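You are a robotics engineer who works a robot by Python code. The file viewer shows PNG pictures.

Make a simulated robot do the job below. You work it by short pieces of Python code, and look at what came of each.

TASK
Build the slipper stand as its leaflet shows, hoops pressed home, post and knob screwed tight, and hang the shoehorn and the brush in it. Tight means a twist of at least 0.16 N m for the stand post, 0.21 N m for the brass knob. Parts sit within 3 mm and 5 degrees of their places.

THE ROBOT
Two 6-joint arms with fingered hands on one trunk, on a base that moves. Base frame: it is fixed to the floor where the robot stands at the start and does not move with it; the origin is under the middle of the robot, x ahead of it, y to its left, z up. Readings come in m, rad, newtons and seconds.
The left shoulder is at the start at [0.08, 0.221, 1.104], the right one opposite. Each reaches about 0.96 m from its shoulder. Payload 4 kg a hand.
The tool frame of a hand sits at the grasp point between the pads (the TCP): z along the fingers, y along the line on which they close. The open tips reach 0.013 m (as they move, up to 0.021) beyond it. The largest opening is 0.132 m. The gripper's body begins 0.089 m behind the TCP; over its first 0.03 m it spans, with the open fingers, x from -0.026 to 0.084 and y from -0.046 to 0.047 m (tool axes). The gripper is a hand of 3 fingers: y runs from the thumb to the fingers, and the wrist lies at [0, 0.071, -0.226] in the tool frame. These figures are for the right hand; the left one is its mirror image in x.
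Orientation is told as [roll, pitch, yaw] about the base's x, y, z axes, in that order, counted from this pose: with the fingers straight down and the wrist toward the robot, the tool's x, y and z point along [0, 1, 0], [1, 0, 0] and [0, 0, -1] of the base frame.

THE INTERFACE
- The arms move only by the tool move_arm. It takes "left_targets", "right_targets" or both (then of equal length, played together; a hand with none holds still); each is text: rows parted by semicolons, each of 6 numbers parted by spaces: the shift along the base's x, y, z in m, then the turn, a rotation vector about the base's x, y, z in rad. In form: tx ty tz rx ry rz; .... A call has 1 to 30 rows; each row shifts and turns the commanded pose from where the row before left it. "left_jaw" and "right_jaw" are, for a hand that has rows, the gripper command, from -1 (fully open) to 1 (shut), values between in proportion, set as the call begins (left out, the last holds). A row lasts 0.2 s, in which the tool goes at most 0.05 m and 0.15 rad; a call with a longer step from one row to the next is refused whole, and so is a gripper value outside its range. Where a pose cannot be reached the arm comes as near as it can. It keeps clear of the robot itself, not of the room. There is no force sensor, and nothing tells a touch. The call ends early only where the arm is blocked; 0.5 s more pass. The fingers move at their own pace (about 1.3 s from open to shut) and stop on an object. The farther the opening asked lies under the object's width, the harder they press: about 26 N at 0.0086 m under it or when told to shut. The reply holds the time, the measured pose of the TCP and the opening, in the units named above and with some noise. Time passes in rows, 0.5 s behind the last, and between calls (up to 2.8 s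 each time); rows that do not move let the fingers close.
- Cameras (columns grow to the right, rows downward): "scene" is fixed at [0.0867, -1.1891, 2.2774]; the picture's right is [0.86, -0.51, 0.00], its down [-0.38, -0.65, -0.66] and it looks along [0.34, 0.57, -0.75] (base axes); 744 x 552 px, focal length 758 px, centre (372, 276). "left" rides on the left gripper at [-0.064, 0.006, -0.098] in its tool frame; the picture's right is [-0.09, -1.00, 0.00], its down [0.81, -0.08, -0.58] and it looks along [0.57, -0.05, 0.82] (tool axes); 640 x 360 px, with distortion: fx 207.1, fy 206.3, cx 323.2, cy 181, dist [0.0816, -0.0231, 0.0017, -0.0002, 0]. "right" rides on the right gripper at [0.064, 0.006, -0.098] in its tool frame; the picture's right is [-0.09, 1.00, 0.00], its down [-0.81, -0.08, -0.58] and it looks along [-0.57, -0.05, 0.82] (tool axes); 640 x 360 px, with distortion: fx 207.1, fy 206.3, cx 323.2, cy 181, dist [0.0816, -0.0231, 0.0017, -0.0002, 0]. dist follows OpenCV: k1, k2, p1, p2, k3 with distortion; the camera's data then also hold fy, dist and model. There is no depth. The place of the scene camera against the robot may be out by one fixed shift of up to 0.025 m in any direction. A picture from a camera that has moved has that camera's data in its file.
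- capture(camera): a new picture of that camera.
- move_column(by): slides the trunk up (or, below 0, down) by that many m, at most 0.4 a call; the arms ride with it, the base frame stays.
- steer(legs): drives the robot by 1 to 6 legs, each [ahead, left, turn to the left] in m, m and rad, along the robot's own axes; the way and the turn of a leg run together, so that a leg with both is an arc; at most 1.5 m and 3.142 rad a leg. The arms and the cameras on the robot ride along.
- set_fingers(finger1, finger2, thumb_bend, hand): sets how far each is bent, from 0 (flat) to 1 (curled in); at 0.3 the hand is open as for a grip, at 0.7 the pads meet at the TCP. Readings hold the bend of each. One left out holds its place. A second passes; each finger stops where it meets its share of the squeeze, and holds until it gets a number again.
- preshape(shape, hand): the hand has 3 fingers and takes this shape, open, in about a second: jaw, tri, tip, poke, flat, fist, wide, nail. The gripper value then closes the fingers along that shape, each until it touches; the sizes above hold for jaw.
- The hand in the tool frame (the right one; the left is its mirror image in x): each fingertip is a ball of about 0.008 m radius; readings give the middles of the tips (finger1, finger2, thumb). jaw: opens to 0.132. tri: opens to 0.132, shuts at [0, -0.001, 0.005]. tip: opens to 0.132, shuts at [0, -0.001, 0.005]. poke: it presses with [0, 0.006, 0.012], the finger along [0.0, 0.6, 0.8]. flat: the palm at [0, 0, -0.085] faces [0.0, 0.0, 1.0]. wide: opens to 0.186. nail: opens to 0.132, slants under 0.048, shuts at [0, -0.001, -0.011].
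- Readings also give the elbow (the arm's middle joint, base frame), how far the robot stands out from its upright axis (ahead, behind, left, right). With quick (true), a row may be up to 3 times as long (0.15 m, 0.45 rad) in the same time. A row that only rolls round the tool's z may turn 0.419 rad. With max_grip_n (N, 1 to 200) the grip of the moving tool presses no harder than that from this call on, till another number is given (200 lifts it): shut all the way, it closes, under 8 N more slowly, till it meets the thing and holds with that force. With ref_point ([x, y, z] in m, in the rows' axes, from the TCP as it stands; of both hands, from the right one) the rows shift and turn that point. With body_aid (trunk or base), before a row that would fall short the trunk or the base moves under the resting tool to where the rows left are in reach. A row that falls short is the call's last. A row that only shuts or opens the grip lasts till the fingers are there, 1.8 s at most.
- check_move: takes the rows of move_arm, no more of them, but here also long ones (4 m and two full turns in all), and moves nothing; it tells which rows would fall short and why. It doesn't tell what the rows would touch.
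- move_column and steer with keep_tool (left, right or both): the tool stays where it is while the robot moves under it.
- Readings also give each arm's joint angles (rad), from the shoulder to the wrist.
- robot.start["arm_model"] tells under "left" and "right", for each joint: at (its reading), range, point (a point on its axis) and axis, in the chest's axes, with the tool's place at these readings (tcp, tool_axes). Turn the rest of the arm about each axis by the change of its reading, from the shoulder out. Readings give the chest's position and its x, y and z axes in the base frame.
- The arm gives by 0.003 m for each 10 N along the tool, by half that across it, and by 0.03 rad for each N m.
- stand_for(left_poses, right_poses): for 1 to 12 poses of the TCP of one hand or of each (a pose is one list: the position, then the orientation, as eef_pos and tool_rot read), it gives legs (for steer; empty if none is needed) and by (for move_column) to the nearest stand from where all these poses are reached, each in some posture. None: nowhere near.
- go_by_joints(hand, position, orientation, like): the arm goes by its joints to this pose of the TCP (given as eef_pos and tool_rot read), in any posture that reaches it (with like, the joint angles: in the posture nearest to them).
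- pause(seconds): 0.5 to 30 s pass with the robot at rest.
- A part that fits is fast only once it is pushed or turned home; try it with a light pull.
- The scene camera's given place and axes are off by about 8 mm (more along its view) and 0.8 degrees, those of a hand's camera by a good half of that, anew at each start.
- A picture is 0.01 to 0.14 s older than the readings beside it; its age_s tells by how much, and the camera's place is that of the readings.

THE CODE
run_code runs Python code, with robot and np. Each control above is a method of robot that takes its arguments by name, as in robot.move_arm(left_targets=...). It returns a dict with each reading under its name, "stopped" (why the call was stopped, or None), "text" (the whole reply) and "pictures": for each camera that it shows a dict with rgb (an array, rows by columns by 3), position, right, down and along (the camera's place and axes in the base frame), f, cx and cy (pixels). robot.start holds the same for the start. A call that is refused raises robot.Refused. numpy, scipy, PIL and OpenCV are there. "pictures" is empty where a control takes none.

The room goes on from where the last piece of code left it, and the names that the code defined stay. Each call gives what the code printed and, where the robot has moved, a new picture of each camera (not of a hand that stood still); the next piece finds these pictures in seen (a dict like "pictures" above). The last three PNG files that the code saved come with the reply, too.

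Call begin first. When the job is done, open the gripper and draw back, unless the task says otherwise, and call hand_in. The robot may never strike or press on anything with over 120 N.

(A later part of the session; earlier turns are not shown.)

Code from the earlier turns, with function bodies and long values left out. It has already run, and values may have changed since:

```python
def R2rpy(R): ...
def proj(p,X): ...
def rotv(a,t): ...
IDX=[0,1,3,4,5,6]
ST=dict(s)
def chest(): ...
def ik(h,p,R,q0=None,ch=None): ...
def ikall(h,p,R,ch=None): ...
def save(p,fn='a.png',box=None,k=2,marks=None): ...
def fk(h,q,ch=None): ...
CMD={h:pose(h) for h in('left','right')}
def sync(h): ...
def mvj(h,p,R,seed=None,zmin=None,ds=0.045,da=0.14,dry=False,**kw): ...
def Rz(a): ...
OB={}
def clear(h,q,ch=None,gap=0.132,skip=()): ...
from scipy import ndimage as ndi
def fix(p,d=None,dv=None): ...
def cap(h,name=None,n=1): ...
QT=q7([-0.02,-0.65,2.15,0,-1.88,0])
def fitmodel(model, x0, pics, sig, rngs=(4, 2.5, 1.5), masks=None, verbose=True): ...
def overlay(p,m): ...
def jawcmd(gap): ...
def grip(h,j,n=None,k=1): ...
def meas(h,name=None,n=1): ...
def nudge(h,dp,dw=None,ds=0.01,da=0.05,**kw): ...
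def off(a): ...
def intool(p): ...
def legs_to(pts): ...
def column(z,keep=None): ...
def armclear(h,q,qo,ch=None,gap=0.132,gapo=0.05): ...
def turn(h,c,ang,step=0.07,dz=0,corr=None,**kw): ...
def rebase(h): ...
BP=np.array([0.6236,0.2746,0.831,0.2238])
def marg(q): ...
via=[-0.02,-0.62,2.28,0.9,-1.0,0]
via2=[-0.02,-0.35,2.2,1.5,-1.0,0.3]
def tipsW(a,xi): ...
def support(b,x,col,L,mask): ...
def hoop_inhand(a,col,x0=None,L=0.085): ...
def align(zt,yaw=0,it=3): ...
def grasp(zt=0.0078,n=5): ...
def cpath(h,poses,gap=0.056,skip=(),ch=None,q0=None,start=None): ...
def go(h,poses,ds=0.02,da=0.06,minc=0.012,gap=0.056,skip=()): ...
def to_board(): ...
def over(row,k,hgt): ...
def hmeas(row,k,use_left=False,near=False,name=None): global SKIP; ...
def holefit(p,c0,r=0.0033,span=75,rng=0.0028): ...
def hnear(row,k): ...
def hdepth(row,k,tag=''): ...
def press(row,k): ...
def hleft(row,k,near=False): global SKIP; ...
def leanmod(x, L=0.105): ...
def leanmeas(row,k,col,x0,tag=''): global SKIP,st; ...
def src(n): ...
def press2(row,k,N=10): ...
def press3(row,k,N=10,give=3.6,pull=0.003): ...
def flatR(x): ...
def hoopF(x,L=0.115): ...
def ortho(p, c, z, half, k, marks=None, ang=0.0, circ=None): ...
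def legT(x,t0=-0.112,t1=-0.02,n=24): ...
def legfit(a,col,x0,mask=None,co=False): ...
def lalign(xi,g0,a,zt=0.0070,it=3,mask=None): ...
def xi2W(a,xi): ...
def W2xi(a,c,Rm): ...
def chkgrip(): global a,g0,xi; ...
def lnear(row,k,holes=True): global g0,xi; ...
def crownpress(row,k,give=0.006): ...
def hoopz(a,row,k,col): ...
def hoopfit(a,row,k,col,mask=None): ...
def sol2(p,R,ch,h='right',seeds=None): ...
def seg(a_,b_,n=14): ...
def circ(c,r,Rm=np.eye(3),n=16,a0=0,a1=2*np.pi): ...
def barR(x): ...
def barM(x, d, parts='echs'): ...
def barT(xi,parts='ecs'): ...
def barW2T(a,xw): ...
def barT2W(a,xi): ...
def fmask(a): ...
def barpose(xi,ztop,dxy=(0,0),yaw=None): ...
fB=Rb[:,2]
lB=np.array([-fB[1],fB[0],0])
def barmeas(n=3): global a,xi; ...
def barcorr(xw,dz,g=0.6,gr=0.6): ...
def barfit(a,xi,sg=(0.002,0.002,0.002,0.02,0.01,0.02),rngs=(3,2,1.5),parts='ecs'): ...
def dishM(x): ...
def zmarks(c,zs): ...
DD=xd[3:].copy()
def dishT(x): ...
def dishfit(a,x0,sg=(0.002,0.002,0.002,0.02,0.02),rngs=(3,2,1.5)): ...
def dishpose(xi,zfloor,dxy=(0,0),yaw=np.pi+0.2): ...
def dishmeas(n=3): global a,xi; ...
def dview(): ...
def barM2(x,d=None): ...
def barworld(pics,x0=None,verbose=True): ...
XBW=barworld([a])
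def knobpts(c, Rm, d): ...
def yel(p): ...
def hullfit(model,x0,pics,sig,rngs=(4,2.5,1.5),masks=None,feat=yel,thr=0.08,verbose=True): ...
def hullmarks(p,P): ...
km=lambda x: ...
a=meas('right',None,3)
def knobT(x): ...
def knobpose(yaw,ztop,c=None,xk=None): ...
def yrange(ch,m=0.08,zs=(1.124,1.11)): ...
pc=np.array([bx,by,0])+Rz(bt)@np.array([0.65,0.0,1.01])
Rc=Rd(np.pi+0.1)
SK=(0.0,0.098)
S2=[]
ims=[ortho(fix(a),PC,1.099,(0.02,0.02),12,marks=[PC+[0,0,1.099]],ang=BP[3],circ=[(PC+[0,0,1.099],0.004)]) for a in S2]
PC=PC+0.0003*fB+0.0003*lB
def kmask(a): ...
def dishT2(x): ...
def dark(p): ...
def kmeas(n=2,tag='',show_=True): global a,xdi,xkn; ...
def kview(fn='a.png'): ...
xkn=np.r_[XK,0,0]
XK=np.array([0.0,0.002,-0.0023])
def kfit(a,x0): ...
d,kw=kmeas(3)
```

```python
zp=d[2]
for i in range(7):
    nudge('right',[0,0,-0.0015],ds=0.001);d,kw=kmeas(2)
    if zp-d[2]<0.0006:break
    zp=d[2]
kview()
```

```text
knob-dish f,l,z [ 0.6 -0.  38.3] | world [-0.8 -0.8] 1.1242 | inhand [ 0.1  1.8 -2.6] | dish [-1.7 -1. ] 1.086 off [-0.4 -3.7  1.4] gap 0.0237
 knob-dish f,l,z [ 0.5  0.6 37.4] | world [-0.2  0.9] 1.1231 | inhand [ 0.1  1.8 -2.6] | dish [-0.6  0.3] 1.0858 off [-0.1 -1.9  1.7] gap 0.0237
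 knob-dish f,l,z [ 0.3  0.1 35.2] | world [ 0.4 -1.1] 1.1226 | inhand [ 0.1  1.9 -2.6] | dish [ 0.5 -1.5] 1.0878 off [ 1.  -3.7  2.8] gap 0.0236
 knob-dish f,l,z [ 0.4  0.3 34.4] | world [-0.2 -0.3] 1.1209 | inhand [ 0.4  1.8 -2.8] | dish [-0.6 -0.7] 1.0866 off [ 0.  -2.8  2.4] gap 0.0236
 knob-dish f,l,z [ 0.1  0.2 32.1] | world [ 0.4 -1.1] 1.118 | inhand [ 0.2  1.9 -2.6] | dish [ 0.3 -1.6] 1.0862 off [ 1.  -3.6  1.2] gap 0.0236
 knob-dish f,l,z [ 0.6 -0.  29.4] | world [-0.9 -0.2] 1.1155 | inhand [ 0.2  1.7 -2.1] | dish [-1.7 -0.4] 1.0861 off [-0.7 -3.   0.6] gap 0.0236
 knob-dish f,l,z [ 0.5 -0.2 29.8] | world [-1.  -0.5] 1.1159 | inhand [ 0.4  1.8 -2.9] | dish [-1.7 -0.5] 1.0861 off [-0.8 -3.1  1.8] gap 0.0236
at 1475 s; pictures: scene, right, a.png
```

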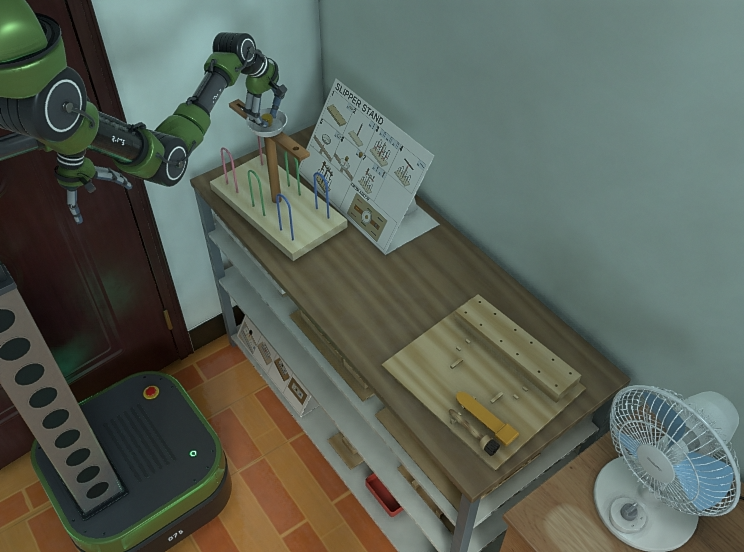

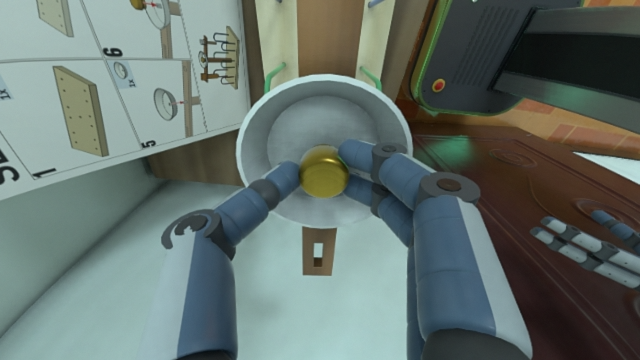

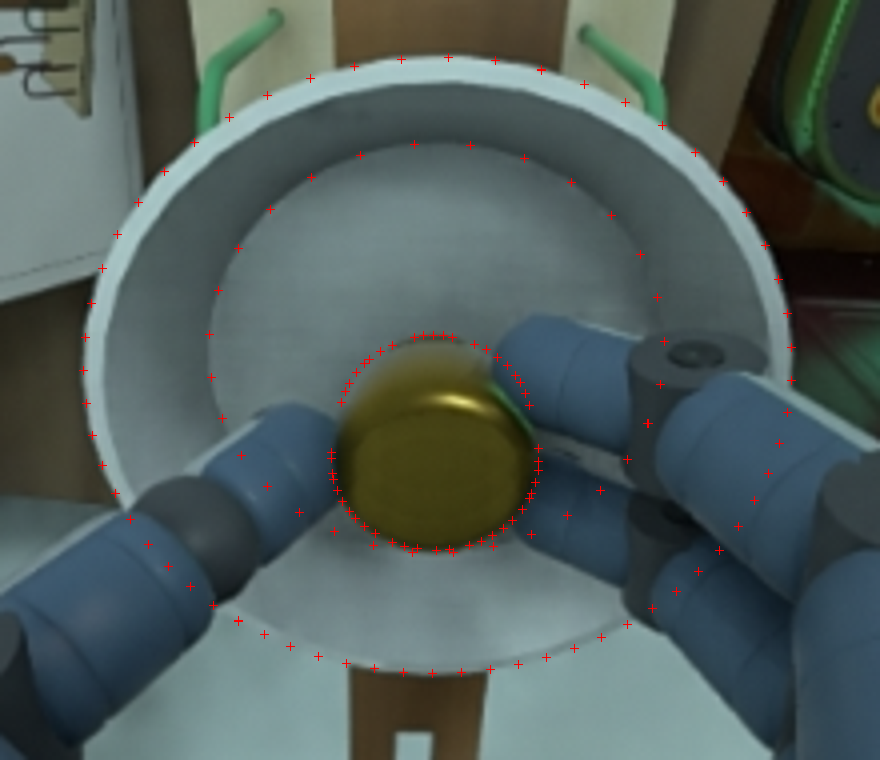

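```python
print(xdi[2]);nudge('right',[0,0,-0.0012],ds=0.001);d,kw=kmeas(2);print(xdi[2])
def kturn(ang,dz=0.0,step=0.1,corr=None):
    p,R=CMD['right'];c=p+R@XK;return turn('right',c,ang,step,dz,corr)
for i in range(3):
    kturn(-0.55,-0.0001);d,kw=kmeas(2);print(round(xdi[2]*1000,2),ST['right_joint angles'])
kview()
```

```text
0.02687783202673365
 knob-dish f,l,z [ 0.3 -0.3 29.9] | world [-0.2 -0.3] 1.1162 | inhand [ 0.5  2.  -3.2] | dish [-0.5 -0.2] 1.0863 off [ 0.1 -2.6  3. ] gap 0.0236
0.026686269518905587
 knob-dish f,l,z [ 0.3 -0.4 29.8] | world [-0.3 -1.1] 1.1156 | inhand [ 0.4  1.4 -3.5] | dish [-0.4 -1. ] 1.0859 off [-0.1 -3.4  2.2] gap 0.0244
26.24 [-0.576, 0.627, 0.0, 1.157, -0.552, -1.342, -2.218]
 knob-dish f,l,z [ 0.  -0.2 29.7] | world [-0.4 -0.2] 1.1154 | inhand [ 0.1  1.5 -3.3] | dish [-0.5 -0.3] 1.0857 off [-0.1 -2.7  2.3] gap 0.0244
26.37 [-0.6, 0.754, 0.0, 0.93, -0.702, -1.604, -1.703]
 knob-dish f,l,z [ 0.1 -0.  29.3] | world [ 0.2 -0.1] 1.1152 | inhand [ 0.1  1.7 -3.1] | dish [ 0.1 -0.4] 1.0859 off [ 0.7 -2.5  2.4] gap 0.0244
26.2 [-0.588, 0.949, 0.0, 0.56, -0.641, -1.808, -1.173]
at 1483 s; pictures: scene, right, a.png
```

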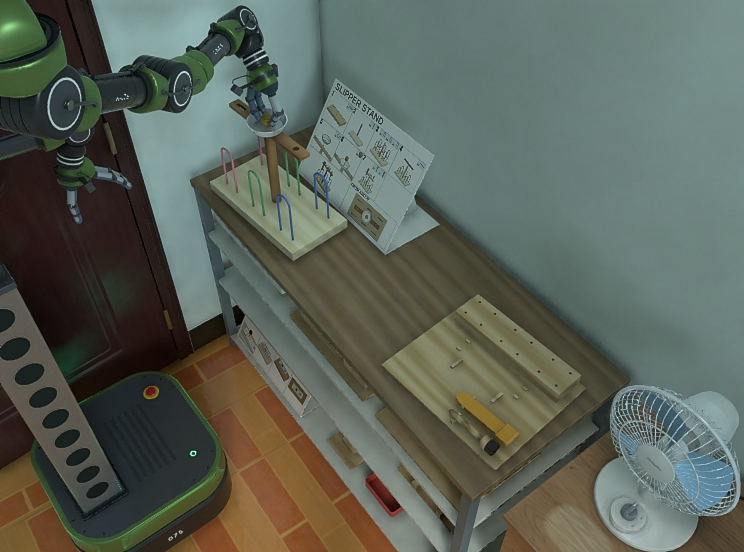

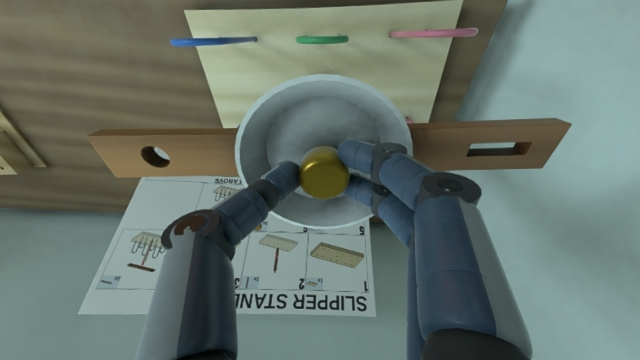

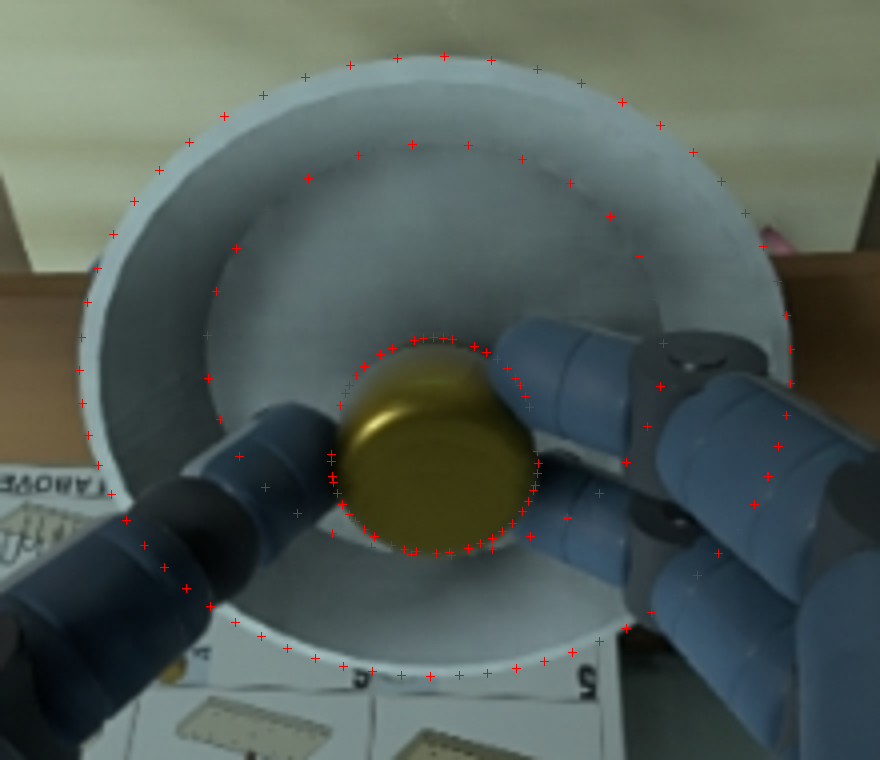

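```python
KH=[0.0296];KLOG=[]
def kstate(n=2,bar=False):
    global a,xdi,xkn
    a=meas('right',None,n);b=intool(a);nz=a['tR'].T@[0,0,-1.];x0=np.r_[a['tR'].T@(PC+[0,0,1.086]-a['tp']),-nz[1],nz[0]]
    xdi=fitmodel(dishT2,x0,[b],[0.002,0.002,0.002,0.004,0.004],rngs=(3,2,1.5),masks=[kmask(a)],verbose=False)
    mod=lambda x:knobT(np.r_[xdi[:3]-nz*x[2]+[x[0],x[1],0],-nz[1],nz[0]])
    x=hullfit(mod,[0,0,KH[-1]],[b],[0.0002,0.0005,0.003],rngs=(3,2,1.5),masks=[fmask(a)],feat=dark,thr=0.15,verbose=False)
    xkn=np.r_[xdi[:3]-nz*x[2]+[x[0],x[1],0],0,0];KH.append(x[2])
    yb=np.degrees(barworld([a],np.r_[PC[:2],1.0825,XBW[3],0,0],False)[3]-BP[3]) if bar else None
    return x[2],yb
def yawnow(): return R2rpy(CMD['right'][1])[2]%(2*np.pi)
def kback(y1=3.5):
    grip('right',jawcmd(0.037));kturn(y1-yawnow(),0.0,0.14)
def kcentre(zt=-0.0022):
    for i in range(3):
        h,_=kstate(1);e=xkn[:3]-[0,0.0017,zt]
        if np.hypot(*e[:2])<0.0009 and abs(e[2])<0.0009:break
        nudge('right',a['tR']@e*0.7,ds=0.002)
    return h,e
def stroke(N=10,press_=0.0012,ang=1.68,dz=-0.0003):
    global XBW
    kback();h0,e=kcentre();grip('right',1,N)
    if press_: nudge('right',[0,0,-press_],ds=0.002)
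    kturn(-ang,dz,0.12);h1,yb=kstate(2,True);XBW[3]=BP[3]+np.radians(yb)
    KLOG.append((h0,h1,yb));print('stroke',len(KLOG),'h %.1f -> %.1f'%(h0*1000,h1*1000),'e',(e*1000).round(1),'knob in hand',(xkn[:3]*1000).round(1),'bar %.2f'%yb,'off',off(a)[0],'gap',ST['right_finger_gap'],'t',ST['time'])
    return h1,yb
print(kstate(2,True),yawnow())
for i in range(3):
    h,yb=stroke()
    if abs(yb)>2:break
kview()
```

```text
(np.float64(0.029513152116009637), np.float64(0.132457994524795)) 1.8499999999999985
stroke 1 h 28.8 -> 29.2 e [-0.1 -0.6 -0.6] knob in hand [ 0.5  2.  -4.2] bar 0.09 off [-0.6 -2.7  1.9] gap 0.0242 t 1495.4
stroke 2 h 28.5 -> 30.5 e [-1.4  0.2  1.1] knob in hand [ 2.   1.7 -5.2] bar 0.19 off [ 2.1 -2.9  1.7] gap 0.0249 t 1508.8
stroke 3 h 28.2 -> 29.2 e [-0.1  0.4 -0.2] knob in hand [ 1.7  2.3 -5.8] bar 0.15 off [ 1.3 -4.3  2.1] gap 0.0224 t 1519.6
at 1520 s; pictures: scene, right, a.png
```

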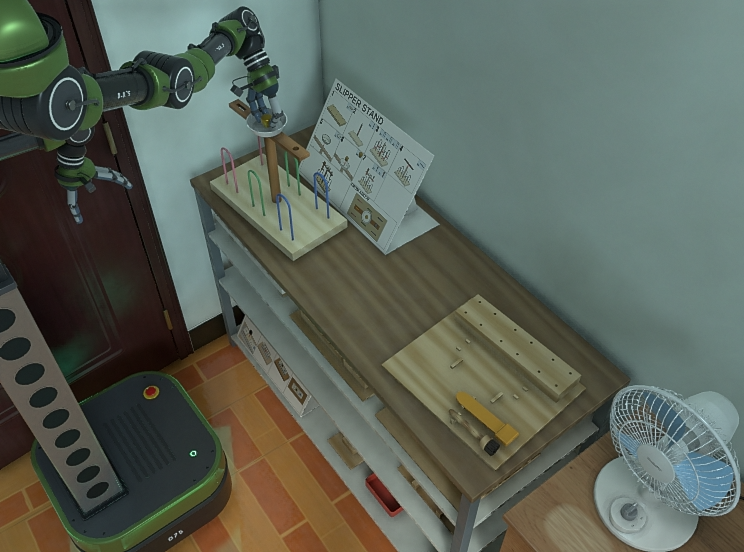

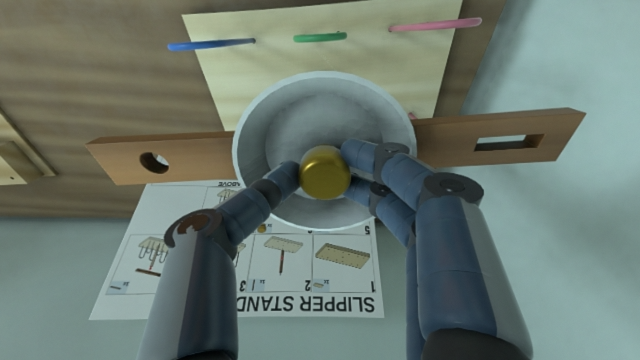

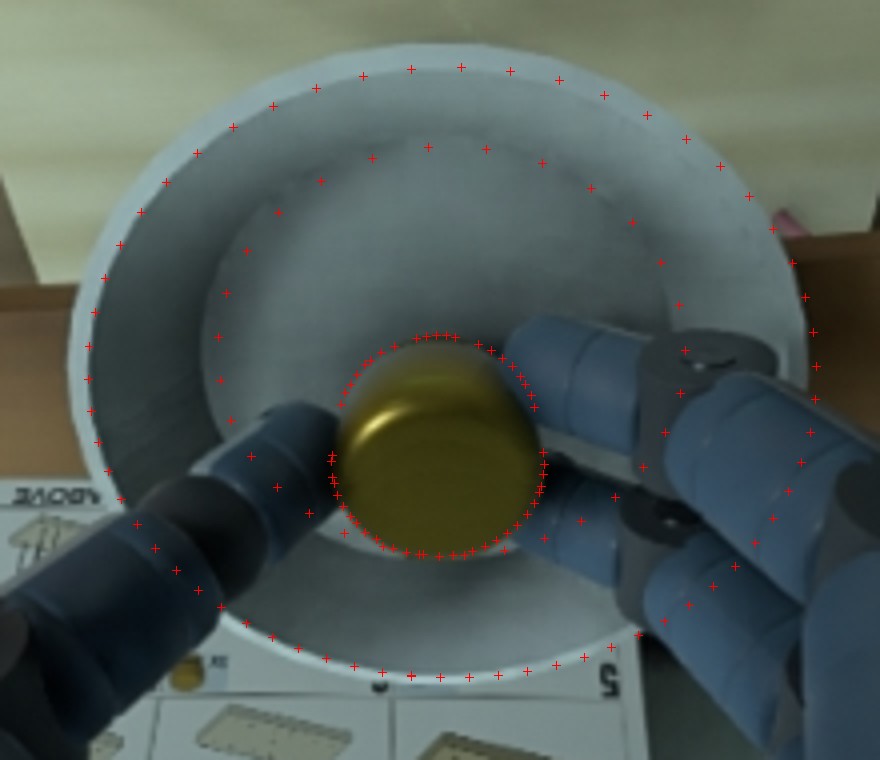

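```python
def dishloc(a):
    b=intool(a);nz=a['tR'].T@[0,0,-1.];c0=a['tR'].T@(PC+[0,0,1.086]-a['tp']);m=kmask(a);best=None
    img=ndi.gaussian_filter(np.asarray(a['rgb'],float).mean(-1),0.7)
    # coarse search on the rim's bright ring against what lies just outside it
    R=rotv([1,0,0],-nz[1])@rotv([0,1,0],nz[0]);th=np.linspace(0,2*np.pi,90,endpoint=False)[:,None];ring=np.cos(th)*R[:,0]+np.sin(th)*R[:,1]
    for dx in np.arange(-0.003,0.0031,0.00075):
      for dy in np.arange(-0.003,0.0031,0.00075):
        for dz in np.arange(-0.003,0.0031,0.001):
            c=c0+[dx,dy,dz]-R[:,2]*DD[0];ui=proj(b,c+(DD[1]-0.0009)*ring);uo=proj(b,c+(DD[1]+0.0009)*ring)
            ok=m[np.clip(ui[:,1].astype(int),0,359),np.clip(ui[:,0].astype(int),0,639)]==0
            g=ndi.map_coordinates(img,ui[:,::-1].T,order=1)-ndi.map_coordinates(img,uo[:,::-1].T,order=1);s_=np.clip(g[ok],-15,25).sum()
            if best is None or s_>best[0]:best=(s_,c0+[dx,dy,dz])
    return fitmodel(dishT2,np.r_[best[1],-nz[1],nz[0]],[b],[0.002,0.002,0.002,0.004,0.004],rngs=(1.5,1.2),masks=[m],verbose=False),nz
def kstate(n=2,bar=False):
    global a,xdi,xkn
    a=meas('right',None,n);b=intool(a);xdi,nz=dishloc(a)
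    mod=lambda x:knobT(np.r_[xdi[:3]-nz*x[2]+[x[0],x[1],0],-nz[1],nz[0]])
    x=hullfit(mod,[0,0,KH[-1]],[b],[0.0002,0.0005,0.003],rngs=(3,2,1.5),masks=[fmask(a)],feat=dark,thr=0.15,verbose=False)
    xkn=np.r_[xdi[:3]-nz*x[2]+[x[0],x[1],0],0,0];KH.append(x[2])
    yb=np.degrees(barworld([a],np.r_[PC[:2],1.0825,XBW[3],0,0],False)[3]-BP[3]) if bar else None
    return x[2],yb
print(kstate(2,True),xkn,xdi);kview()
```

```text
(np.float64(0.028414349655457354), np.float64(0.12489301668313056)) [ 0.0019  0.0023 -0.0062  0.      0.    ] [ 0.0022  0.0024  0.0222 -0.0042  0.0075]
at 1520 s; pictures: scene, a.png
```

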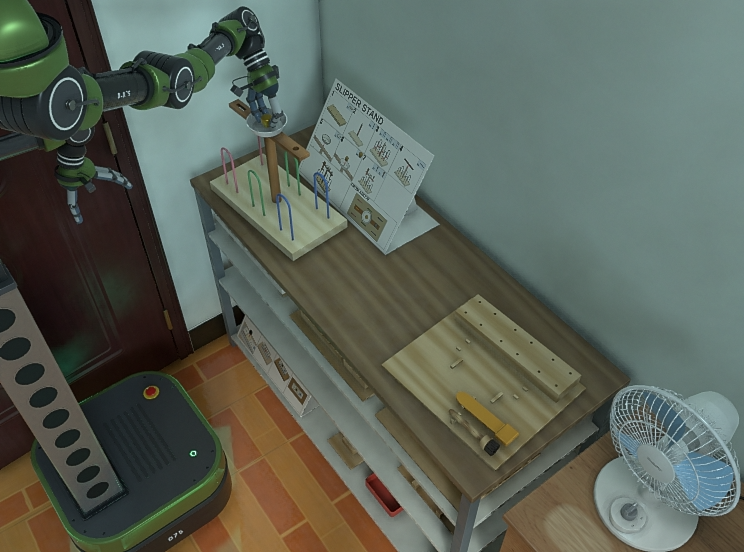

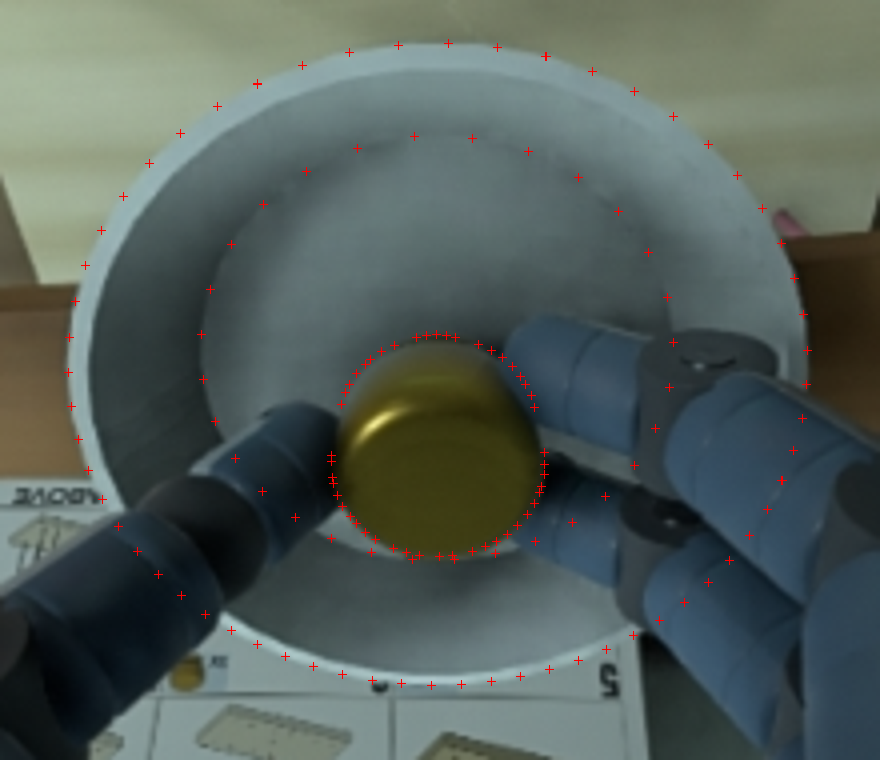

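```python
def stroke(N=10,ang=1.68,dz=0.0,zt=-0.0015):
    global XBW
    kback();h0,e=kcentre(zt);grip('right',1,N)
    kturn(-ang,dz,0.12);h1,yb=kstate(2,True);XBW[3]=BP[3]+np.radians(yb)
    KLOG.append((h0,h1,yb));print('stroke',len(KLOG),'h %.1f -> %.1f'%(h0*1000,h1*1000),'e',(e*1000).round(1),'knob in hand',(xkn[:3]*1000).round(1),'bar %.2f'%yb,'off',off(a)[0],'gap',ST['right_finger_gap'],'t',ST['time'])
    return h0,yb
for i in range(5):
    h,yb=stroke()
    if abs(yb)>1.5 or h<0.026:break
kview()
```

```text
stroke 4 h 27.9 -> 28.4 e [-0.1 -0.5 -0.2] knob in hand [-0.   1.6 -2.4] bar 0.02 off [ 0.  -2.3  2.1] gap 0.0244 t 1532.4
stroke 5 h 29.3 -> 28.3 e [ 0.6 -0.4 -0. ] knob in hand [ 0.8  1.7 -2.4] bar 0.12 off [-0.2 -1.5  2.3] gap 0.0226 t 1544.2
stroke 6 h 27.3 -> 27.8 e [ 0.4  0.2 -0.2] knob in hand [ 0.8  2.3 -3.1] bar 0.10 off [ 0.3 -1.5  2.2] gap 0.0245 t 1555.4
stroke 7 h 27.0 -> 27.7 e [ 0.9 -0.6 -0.6] knob in hand [ 0.8  2.6 -1.8] bar -0.15 off [-1.3 -2.1  2.3] gap 0.022 t 1568.4
stroke 8 h 26.7 -> 27.2 e [ 0.1 -0.1 -0.3] knob in hand [ 0.9  2.2 -2.7] bar 0.09 off [-0.2 -1.2  2.6] gap 0.0222 t 1579.7
at 1580 s; pictures: scene, a.png
```

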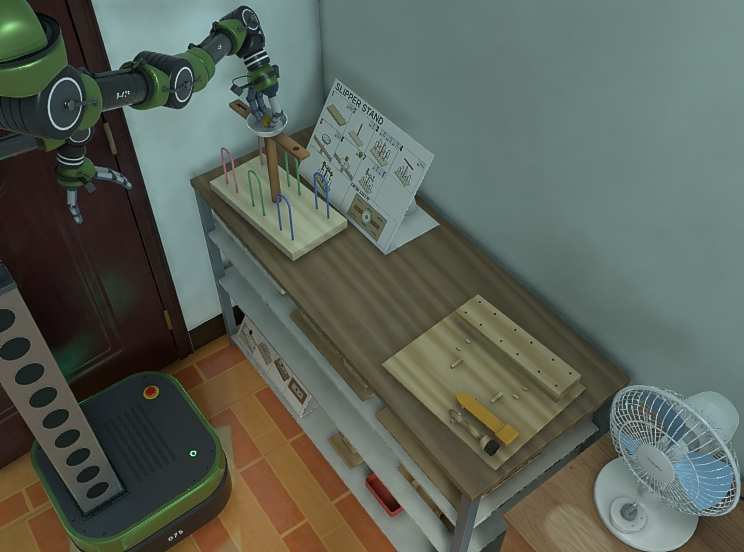

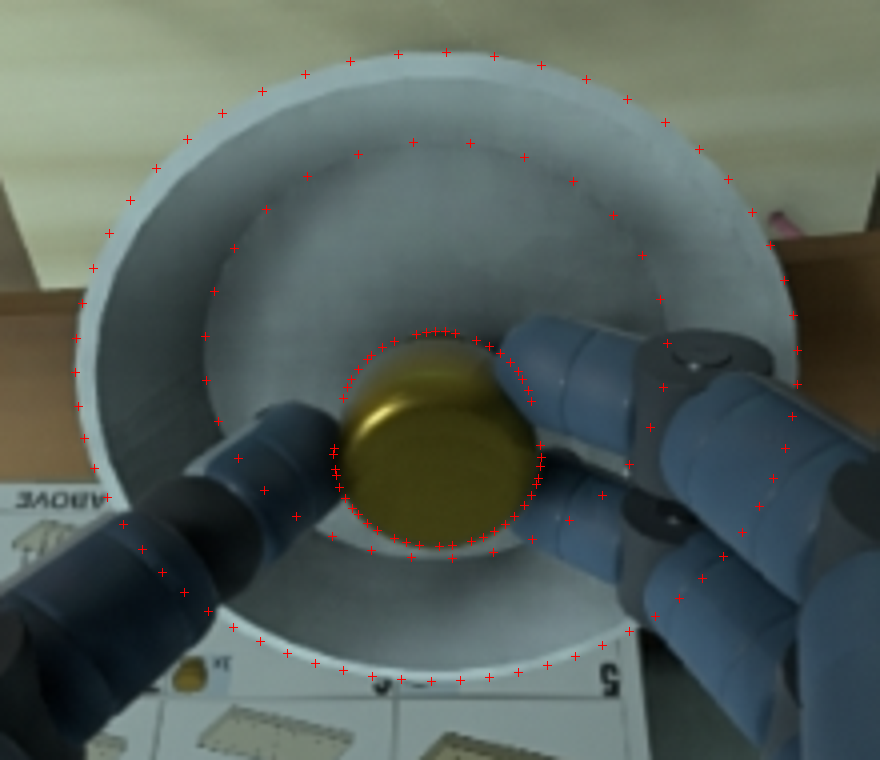

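```python
def barnow():
    global XBW
    b=cap('right',None,1);best=None
    x=barworld([b],np.r_[PC[:2],1.0825,XBW[3],0,0],False)
    # is the bar really there? brownness along the model's centre line at both ends
    P=np.array([np.r_[PC[:2],1.0825]+barR(x)@[u,v,0] for u in(-0.011,0.011) for v in np.r_[np.linspace(-0.145,-0.09,6),np.linspace(0.09,0.145,6)]])
    uv=proj(fix(b),P);ok=(uv[:,0]>2)&(uv[:,0]<637)&(uv[:,1]>2)&(uv[:,1]<357);fm=fmask(b);c=[]
    for u in uv[ok].round().astype(int):
        if fm[u[1],u[0]]:continue
        r_,g_,b_=np.asarray(b['rgb'],float)[u[1],u[0]]+4;c.append(r_/g_>1.12 and g_/b_>1.15)
    return np.degrees(x[3]-BP[3]),(np.mean(c) if len(c)>3 else np.nan),len(c)
def stroke2(N=10,subs=(0.56,0.56,0.56),zt=-0.0015,lim=1.2):
    global XBW
    kback();h0,e=kcentre(zt);grip('right',1,N);o=[];y0=np.degrees(XBW[3]-BP[3]);stop=False
    for s_ in subs:
        kturn(-s_,0,0.1);yb,sp,n=barnow();o.append('%.1f(%.1f,%d)'%(yb,sp,n))
        if n>3 and (abs(yb-y0)>lim or sp<0.7): stop=True;break
    h1,yb=kstate(2,True);KLOG.append((h0,h1,yb))
    print('stroke',len(KLOG),'h %.1f -> %.1f'%(h0*1000,h1*1000),'knob in hand',(xkn[:3]*1000).round(1),'bar',*o,'%.2f'%yb,'off',*off(a),'gap',ST['right_finger_gap'],'t',ST['time'])
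    return h0,stop
for i in range(6):
    h,stop=stroke2()
    if stop:break
```

```text
stroke 9 h 26.3 -> 26.9 knob in hand [ 0.3  2.1 -1.9] bar -0.0(0.9,12) 0.2(0.8,16) 0.1(1.0,24) 0.12 off [-0.7  0.3  3.2] [  1.1   1.  -13.3] gap 0.0226 t 1593.3
stroke 10 h 26.1 -> 26.5 knob in hand [-0.   2.6 -2.3] bar 0.1(1.0,12) 0.1(0.8,16) 0.1(1.0,24) 0.06 off [-0.6 -0.6  2.2] [ -2.7  -0.5 -16.6] gap 0.023 t 1605.8
stroke 11 h 25.5 -> 26.2 knob in hand [ 0.1  2.4 -2.2] bar -0.1(1.0,12) 0.2(0.8,16) -0.1(1.0,24) -0.07 off [-0.1 -0.3  2.8] [ -3.1   2.6 -21.4] gap 0.0227 t 1619.5
stroke 12 h 27.7 -> 25.9 knob in hand [ 0.9  2.4 -3. ] bar -0.0(1.0,11) 0.1(0.8,16) 0.1(1.0,24) 0.10 off [ 1.3 -0.7  1.8] [ -2.   -3.3 -19.2] gap 0.023 t 1632.7
stroke 13 h 24.9 -> 25.5 knob in hand [ 0.5  2.  -2.7] bar 0.0(1.0,12) 0.1(0.8,16) 0.1(1.0,24) 0.11 off [-0.2 -1.3  2. ] [ -3.4  -4.1 -16.8] gap 0.024 t 1644.4
stroke 14 h 24.7 -> 25.1 knob in hand [ 0.2  2.6 -2.5] bar -0.1(0.9,11) 0.1(0.9,15) -0.7(1.0,24) -0.62 off [ 0.1 -1.8  2.6] [ -2.   -4.  -21.2] gap 0.021 t 1656.9
at 1657 s; pictures: scene
```

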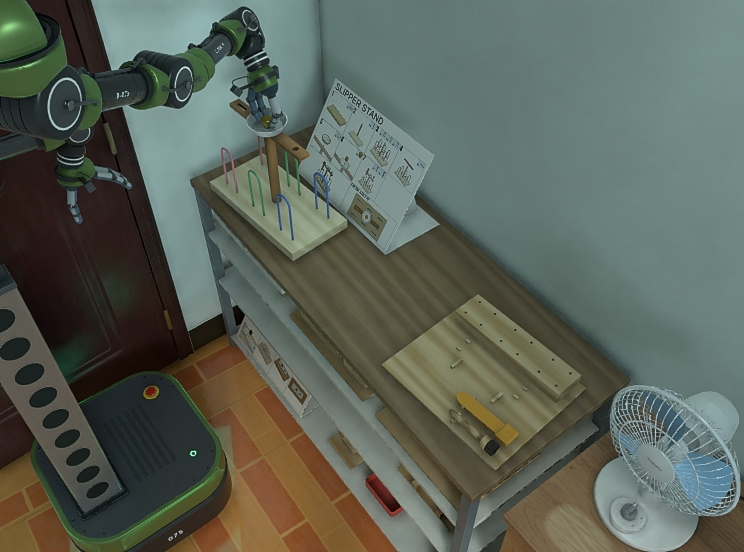

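```python
def substeps(n,s_=0.08,lim=1.5):
    global XBW
    y0=np.degrees(XBW[3]-BP[3])
    for i in range(n):
        kturn(-s_,0,0.05);b=meas('right',None,1);yb,sp,n_=barnow();XBW[3]=BP[3]+np.radians(yb)
        print('yaw %.2f bar %.2f (%.1f,%d)'%(yawnow(),yb,sp,n_),'off',*off(b),'gap',ST['right_finger_gap'],'F',ST['right_fingertips'][0][1],ST['right_fingertips'][1][1])
        if abs(yb-y0)>lim or sp<0.7:return False
    return True
XBW[3]=BP[3]+np.radians(-0.65)
kback(3.0);h0,e=kcentre(-0.002);print(h0,e,barnow());rebase('right');grip('right',1,10)
substeps(5,0.06)
```

```text
0.024735423630733274 [0.0003 0.0001 0.0002] (np.float64(-0.8453220434193766), np.float64(1.0), 13)
yaw 2.91 bar -0.76 (1.0,12) off [0.5 1.7 0. ] [2.9 3.1 8.1] gap 0.0214 F 0.0194 0.0196
yaw 2.85 bar -0.76 (1.0,8) off [-0.1  1.4 -0.4] [3.4 3.7 6.3] gap 0.0214 F 0.0194 0.0196
yaw 2.79 bar -0.43 (1.0,8) off [-1.   1.4  0.7] [ 2.5 -4.1  4.5] gap 0.0214 F 0.0194 0.0196
yaw 2.73 bar -0.77 (1.0,8) off [-0.5  1.   0.9] [ 0.4 -1.7  3.7] gap 0.0211 F 0.018 0.0196
yaw 2.67 bar -0.83 (1.0,7) off [-0.9  1.   0.6] [ 5.7 -2.2  4.6] gap 0.0211 F 0.0195 0.0196
at 1669 s; pictures: scene, right
```

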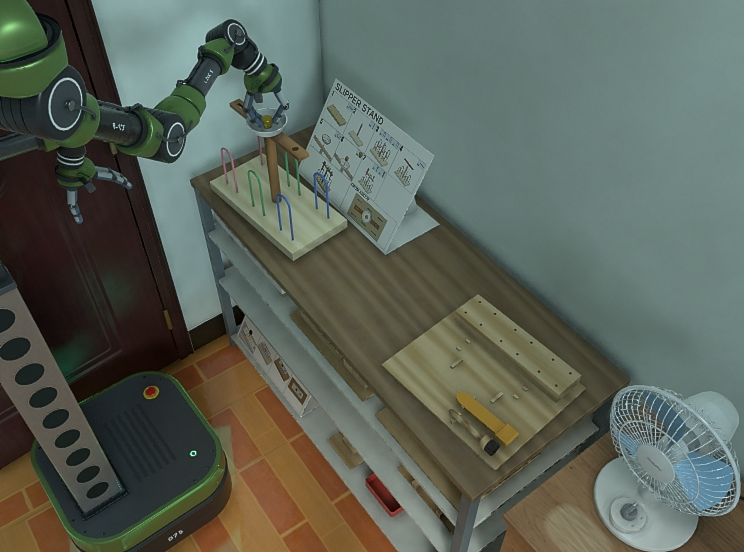

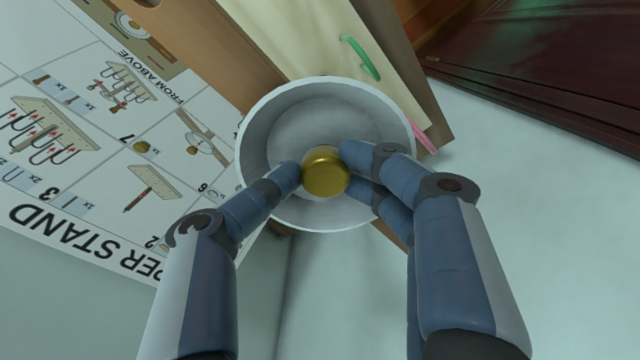

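```python
if substeps(4,0.21):
    print(kstate(3,True))
    h,stop=stroke2()
    if not stop: h,stop=stroke2()
```

```text
yaw 2.46 bar -0.90 (0.9,10) off [ 0.1  1.8 -0.1] [5.  2.1 5.5] gap 0.021 F 0.0188 0.0196
yaw 2.25 bar -0.98 (0.9,16) off [-0.9  2.   0.1] [4.7 2.1 5.7] gap 0.021 F 0.0188 0.0196
yaw 2.04 bar -2.06 (0.3,23) off [-0.   0.7  1.3] [ 4.5 -4.2  5.4] gap 0.02 F 0.0186 0.0196
at 1675 s; pictures: scene, right
```

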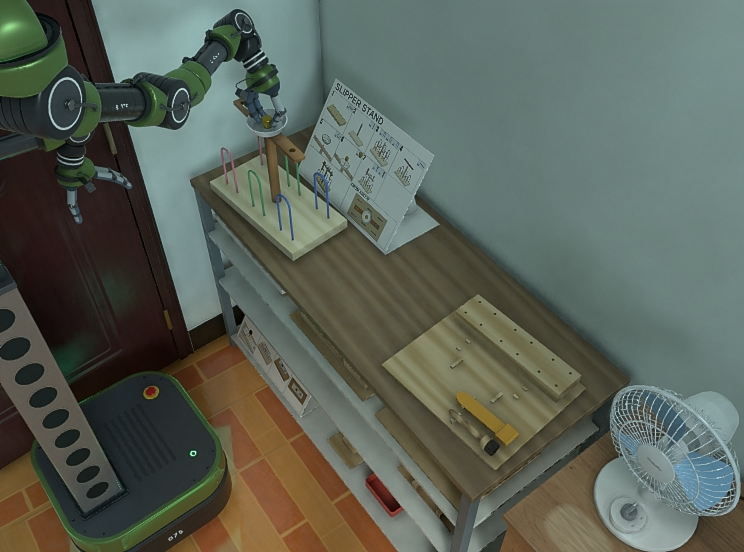

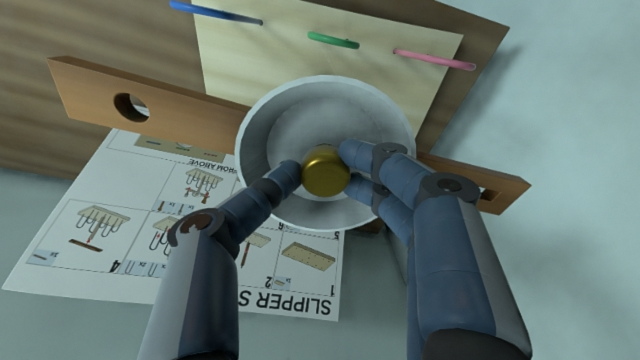

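```python
def baryaw(b,lo=-30,hi=30,verbose=True):
    pf=fix(b);img=np.asarray(b['rgb'],float)+4;br=((img[...,0]/img[...,1]>1.2)&(img[...,1]/img[...,2]>1.25)).astype(float);fm=fmask(b);best=None
    for y_ in np.arange(lo,hi,0.5):
        R=Rz(BP[3]+np.radians(y_));s_=0
        for us,sg in(((-0.013,-0.007,0.007,0.013),1),((-0.021,0.021),-1)):
            P=np.array([np.r_[PC[:2],1.0825]+R@[u,v,0] for u in us for v in np.r_[np.linspace(-0.145,-0.075,10),np.linspace(0.075,0.145,10)]])
            uv=proj(pf,P);ok=(uv[:,0]>2)&(uv[:,0]<637)&(uv[:,1]>2)&(uv[:,1]<357);uv=uv[ok].round().astype(int)
            s_+=sg*(br[uv[:,1],uv[:,0]]*(1-fm[uv[:,1],uv[:,0]])).sum()
        if best is None or s_>best[0]:best=(s_,y_)
    return barworld([b],np.r_[PC[:2],1.0825,BP[3]+np.radians(best[1]),0,0],verbose)
a=meas('right',None,3);XBW=baryaw(a);save(a,k=2,marks=overlay(fix(a),barM2(XBW)))
print(QT,via,via2,ST['left_joint angles'],CMD['left'][0])
```

```text
bar -1.8 0.5 1.0835 yaw deg -6.74 [ 0.    -0.001]
[-0.02 -0.65  0.    2.15  0.   -1.88  0.  ] [-0.02, -0.62, 2.28, 0.9, -1.0, 0] [-0.02, -0.35, 2.2, 1.5, -1.0, 0.3] [-0.012, -0.658, 0.0, 2.161, 0.0, -1.878, -0.01] [0.1878 0.3489 0.9658]
at 1676 s; pictures: scene, a.png
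```

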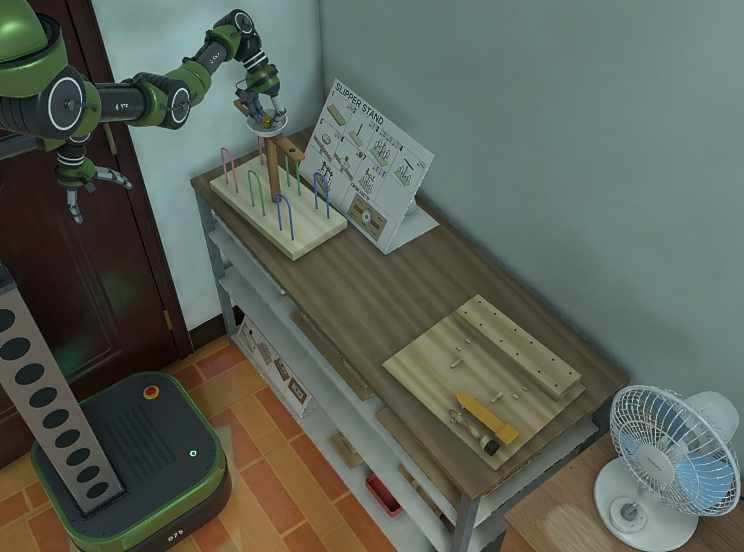

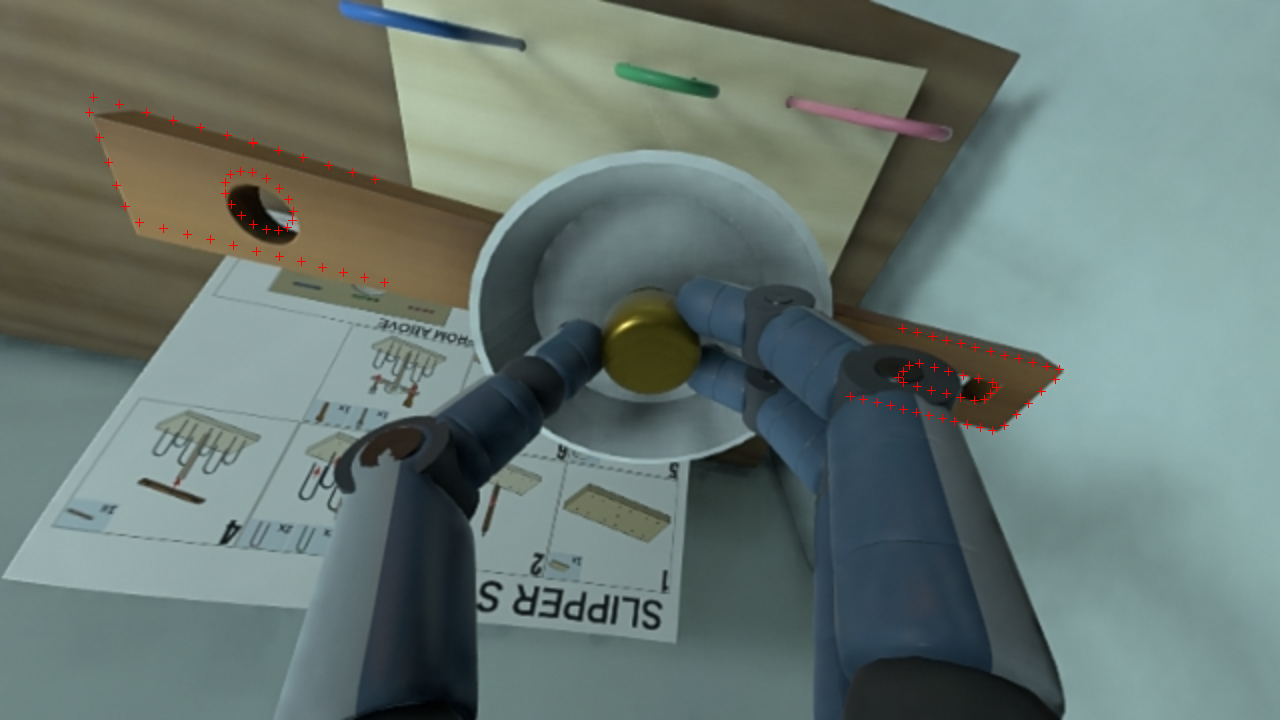

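```python
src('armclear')
def Rl(az,pitch,sy):
    z=np.array([np.cos(az)*np.cos(pitch),np.sin(az)*np.cos(pitch),-np.sin(pitch)]);y=np.array([0,0,sy*1.]);y=y-(y@z)*z;y/=np.linalg.norm(y);return np.array([np.cross(y,z),y,z]).T
def barpt(v,yaw,u=0.0): return np.r_[PC[:2],1.0765]+Rz(BP[3]+np.radians(yaw))@np.array([u,v,0])
qR=[sol2(*knobpose(y_,1.11),None) for y_ in(1.85,2.4,3.0,3.5)]
for sy in(1,-1):
  for az in(0.22,0.0,-0.2):
    for pitch in(0,0.2,0.4):
        R=Rl(az,pitch,sy);p=barpt(0.132,0,-0.008)-0.005*R[:,2]
        for q in ikall('left',p,R):
            print(sy,az,pitch,q[IDX].round(2),round(marg(q),2),clear('left',q,None,0.03,('bar',)),min(armclear('left',q,qq)[0] for qq in qR))
```

```text
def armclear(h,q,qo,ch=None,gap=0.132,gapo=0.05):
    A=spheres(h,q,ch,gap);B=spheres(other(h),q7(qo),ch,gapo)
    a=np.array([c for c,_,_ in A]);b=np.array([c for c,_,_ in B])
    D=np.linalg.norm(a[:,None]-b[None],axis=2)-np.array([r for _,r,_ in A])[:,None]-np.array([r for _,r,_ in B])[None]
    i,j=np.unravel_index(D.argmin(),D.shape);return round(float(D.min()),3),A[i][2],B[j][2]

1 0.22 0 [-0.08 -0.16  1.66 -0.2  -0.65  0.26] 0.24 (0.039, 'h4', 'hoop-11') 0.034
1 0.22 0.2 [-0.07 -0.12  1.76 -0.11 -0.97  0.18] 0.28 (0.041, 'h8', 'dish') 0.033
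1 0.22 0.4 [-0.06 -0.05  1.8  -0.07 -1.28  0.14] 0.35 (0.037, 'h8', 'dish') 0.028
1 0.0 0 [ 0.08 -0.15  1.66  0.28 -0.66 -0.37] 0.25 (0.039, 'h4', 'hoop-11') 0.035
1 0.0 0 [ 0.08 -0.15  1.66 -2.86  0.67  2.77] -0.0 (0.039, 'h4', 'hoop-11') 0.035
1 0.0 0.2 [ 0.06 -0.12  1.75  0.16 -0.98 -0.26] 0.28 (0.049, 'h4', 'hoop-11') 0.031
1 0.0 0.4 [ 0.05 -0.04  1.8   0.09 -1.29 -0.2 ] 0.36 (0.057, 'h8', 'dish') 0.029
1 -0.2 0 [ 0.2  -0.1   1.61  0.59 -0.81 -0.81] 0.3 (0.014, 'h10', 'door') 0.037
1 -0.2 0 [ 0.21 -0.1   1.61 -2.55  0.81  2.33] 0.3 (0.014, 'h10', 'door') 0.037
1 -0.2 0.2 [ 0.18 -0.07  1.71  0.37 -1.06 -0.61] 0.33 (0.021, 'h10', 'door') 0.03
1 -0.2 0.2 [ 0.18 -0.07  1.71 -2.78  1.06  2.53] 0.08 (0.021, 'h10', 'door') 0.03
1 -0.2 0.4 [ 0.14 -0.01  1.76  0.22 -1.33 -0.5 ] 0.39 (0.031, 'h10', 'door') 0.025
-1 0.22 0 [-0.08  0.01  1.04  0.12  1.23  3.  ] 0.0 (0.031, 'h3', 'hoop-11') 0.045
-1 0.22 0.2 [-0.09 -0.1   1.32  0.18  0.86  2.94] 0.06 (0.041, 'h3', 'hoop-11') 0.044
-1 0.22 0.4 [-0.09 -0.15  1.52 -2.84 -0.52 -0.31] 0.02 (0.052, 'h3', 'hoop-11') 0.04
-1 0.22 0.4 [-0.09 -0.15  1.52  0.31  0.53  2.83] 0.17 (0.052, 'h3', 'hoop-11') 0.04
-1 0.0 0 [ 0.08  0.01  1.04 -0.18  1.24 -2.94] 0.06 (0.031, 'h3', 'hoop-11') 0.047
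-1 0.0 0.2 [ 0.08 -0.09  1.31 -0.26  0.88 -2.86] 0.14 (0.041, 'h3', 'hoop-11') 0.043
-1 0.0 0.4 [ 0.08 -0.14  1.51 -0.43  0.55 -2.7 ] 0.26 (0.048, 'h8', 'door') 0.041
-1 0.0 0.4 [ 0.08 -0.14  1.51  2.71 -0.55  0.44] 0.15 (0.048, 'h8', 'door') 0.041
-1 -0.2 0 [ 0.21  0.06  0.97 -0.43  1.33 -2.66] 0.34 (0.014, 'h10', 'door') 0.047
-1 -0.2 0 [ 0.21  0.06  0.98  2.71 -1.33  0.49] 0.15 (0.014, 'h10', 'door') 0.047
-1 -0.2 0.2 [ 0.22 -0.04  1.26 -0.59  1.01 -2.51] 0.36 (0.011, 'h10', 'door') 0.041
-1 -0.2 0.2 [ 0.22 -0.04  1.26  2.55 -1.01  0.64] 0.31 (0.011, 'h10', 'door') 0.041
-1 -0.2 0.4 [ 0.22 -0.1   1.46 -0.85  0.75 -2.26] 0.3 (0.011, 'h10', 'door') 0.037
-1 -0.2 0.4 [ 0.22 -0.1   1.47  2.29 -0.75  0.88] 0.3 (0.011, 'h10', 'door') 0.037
at 1676 s; pictures: none, as the robot has not moved
```

```python
RL=Rl(0.13,0.05,1);YB=-6.0
def lpose(back,yaw,v=0.133):
    R=Rz(np.radians(yaw))@Rl(0.16,0.05,1);return barpt(v,yaw,-0.0085)-(0.005+back)*R[:,2],R
q0=np.array(ST['left_joint angles']);qr=np.array(ST['right_joint angles'])
p,R=lpose(0.05,YB);qp,e=ik('left',p,R,[0,-0.2,0,1.7,0,-0.7,0]);print(qp.round(2),e)
for t in np.linspace(0,1,9):
    q=q0+(qp-q0)*t;print(round(t,2),fk('left',q)[0].round(3),clear('left',q,None,0.04),armclear('left',q,qr,None,0.04))
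for yw in(YB,0):
    q,e=ik('left',*lpose(0,yw),qp);print(q.round(2),clear('left',q,None,0.03,('bar',)),[armclear('left',q,qq,None,0.03,0.037) for qq in qR])
```

```text
[ 0.06 -0.25  0.    1.78  0.17 -0.73 -0.24] 4.323976871143853e-08
0.0 [0.186 0.35  0.966] (0.049, 'fa0.00', 'door') (0.19, 'h10', 'fa0.00')
0.12 [0.238 0.351 0.961] (0.052, 'fa0.00', 'door') (0.19, 'h10', 'fa0.00')
0.25 [0.29  0.354 0.963] (0.054, 'fa0.00', 'door') (0.19, 'h10', 'fa0.00')
0.38 [0.34  0.358 0.97 ] (0.056, 'fa0.00', 'door') (0.192, 'h10', 'fa0.00')
0.5 [0.388 0.364 0.982] (0.057, 'fa0.00', 'door') (0.189, 'h3', 'h3')
0.62 [0.433 0.372 1.   ] (0.058, 'fa0.00', 'door') (0.153, 'h3', 'h3')
0.75 [0.474 0.381 1.023] (0.059, 'h2', 'hoop-11') (0.119, 'h3', 'h3')
0.88 [0.511 0.391 1.049] (0.042, 'h2', 'hoop-11') (0.086, 'h0', 'h3')
1.0 [0.544 0.404 1.079] (0.026, 'h1', 'bar') (0.061, 'h0', 'h3')
[ 0.04 -0.12  0.    1.66  0.15 -0.73 -0.2 ] (0.043, 'h4', 'hoop-11') [(0.049, 'h3', 'h3'), (0.051, 'h3', 'h3'), (0.062, 'h8', 'h3'), (0.075, 'h8', 'h3')]
[-0.04 -0.16  0.    1.69 -0.05 -0.72  0.07] (0.041, 'h4', 'hoop-11') [(0.05, 'h3', 'h3'), (0.049, 'h3', 'h3'), (0.061, 'h8', 'h3'), (0.071, 'h8', 'h3')]
at 1676 s; pictures: none, as the robot has not moved
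```

```python
OB['bar']=(PC+[0,0,1.0765],Rz(BP[3]+np.radians(YB)),np.array([0.016,0.15,0.006]))
grip('right',jawcmd(0.037))
sync('left');grip('left',jawcmd(0.04),200)
mvj('left',p,R,qp,ds=0.03,da=0.1)
al=meas('left','lbar0',3);print(off(al))
def barbox(x):
    R=barR(x);c=np.array(x[:3]);P=lambda u,v,w:c+R@[u,v,w]
    return [seg(P(-0.016,0.06,w),P(-0.016,0.148,w),16) for w in(0,-0.012)]+[seg(P(-0.016,0.15,-0.001),P(-0.016,0.15,-0.011),4)]
xb_=np.r_[PC[:2],1.0825,BP[3]+np.radians(YB),0,0]
save(al,k=2,marks=overlay(fix(al),barbox(xb_)))
```

```text
(array([-0.6, -1.9,  1.1]), array([-2.1, -1.1,  5.6]))
at 1684 s; pictures: scene, right, left, a.png
```

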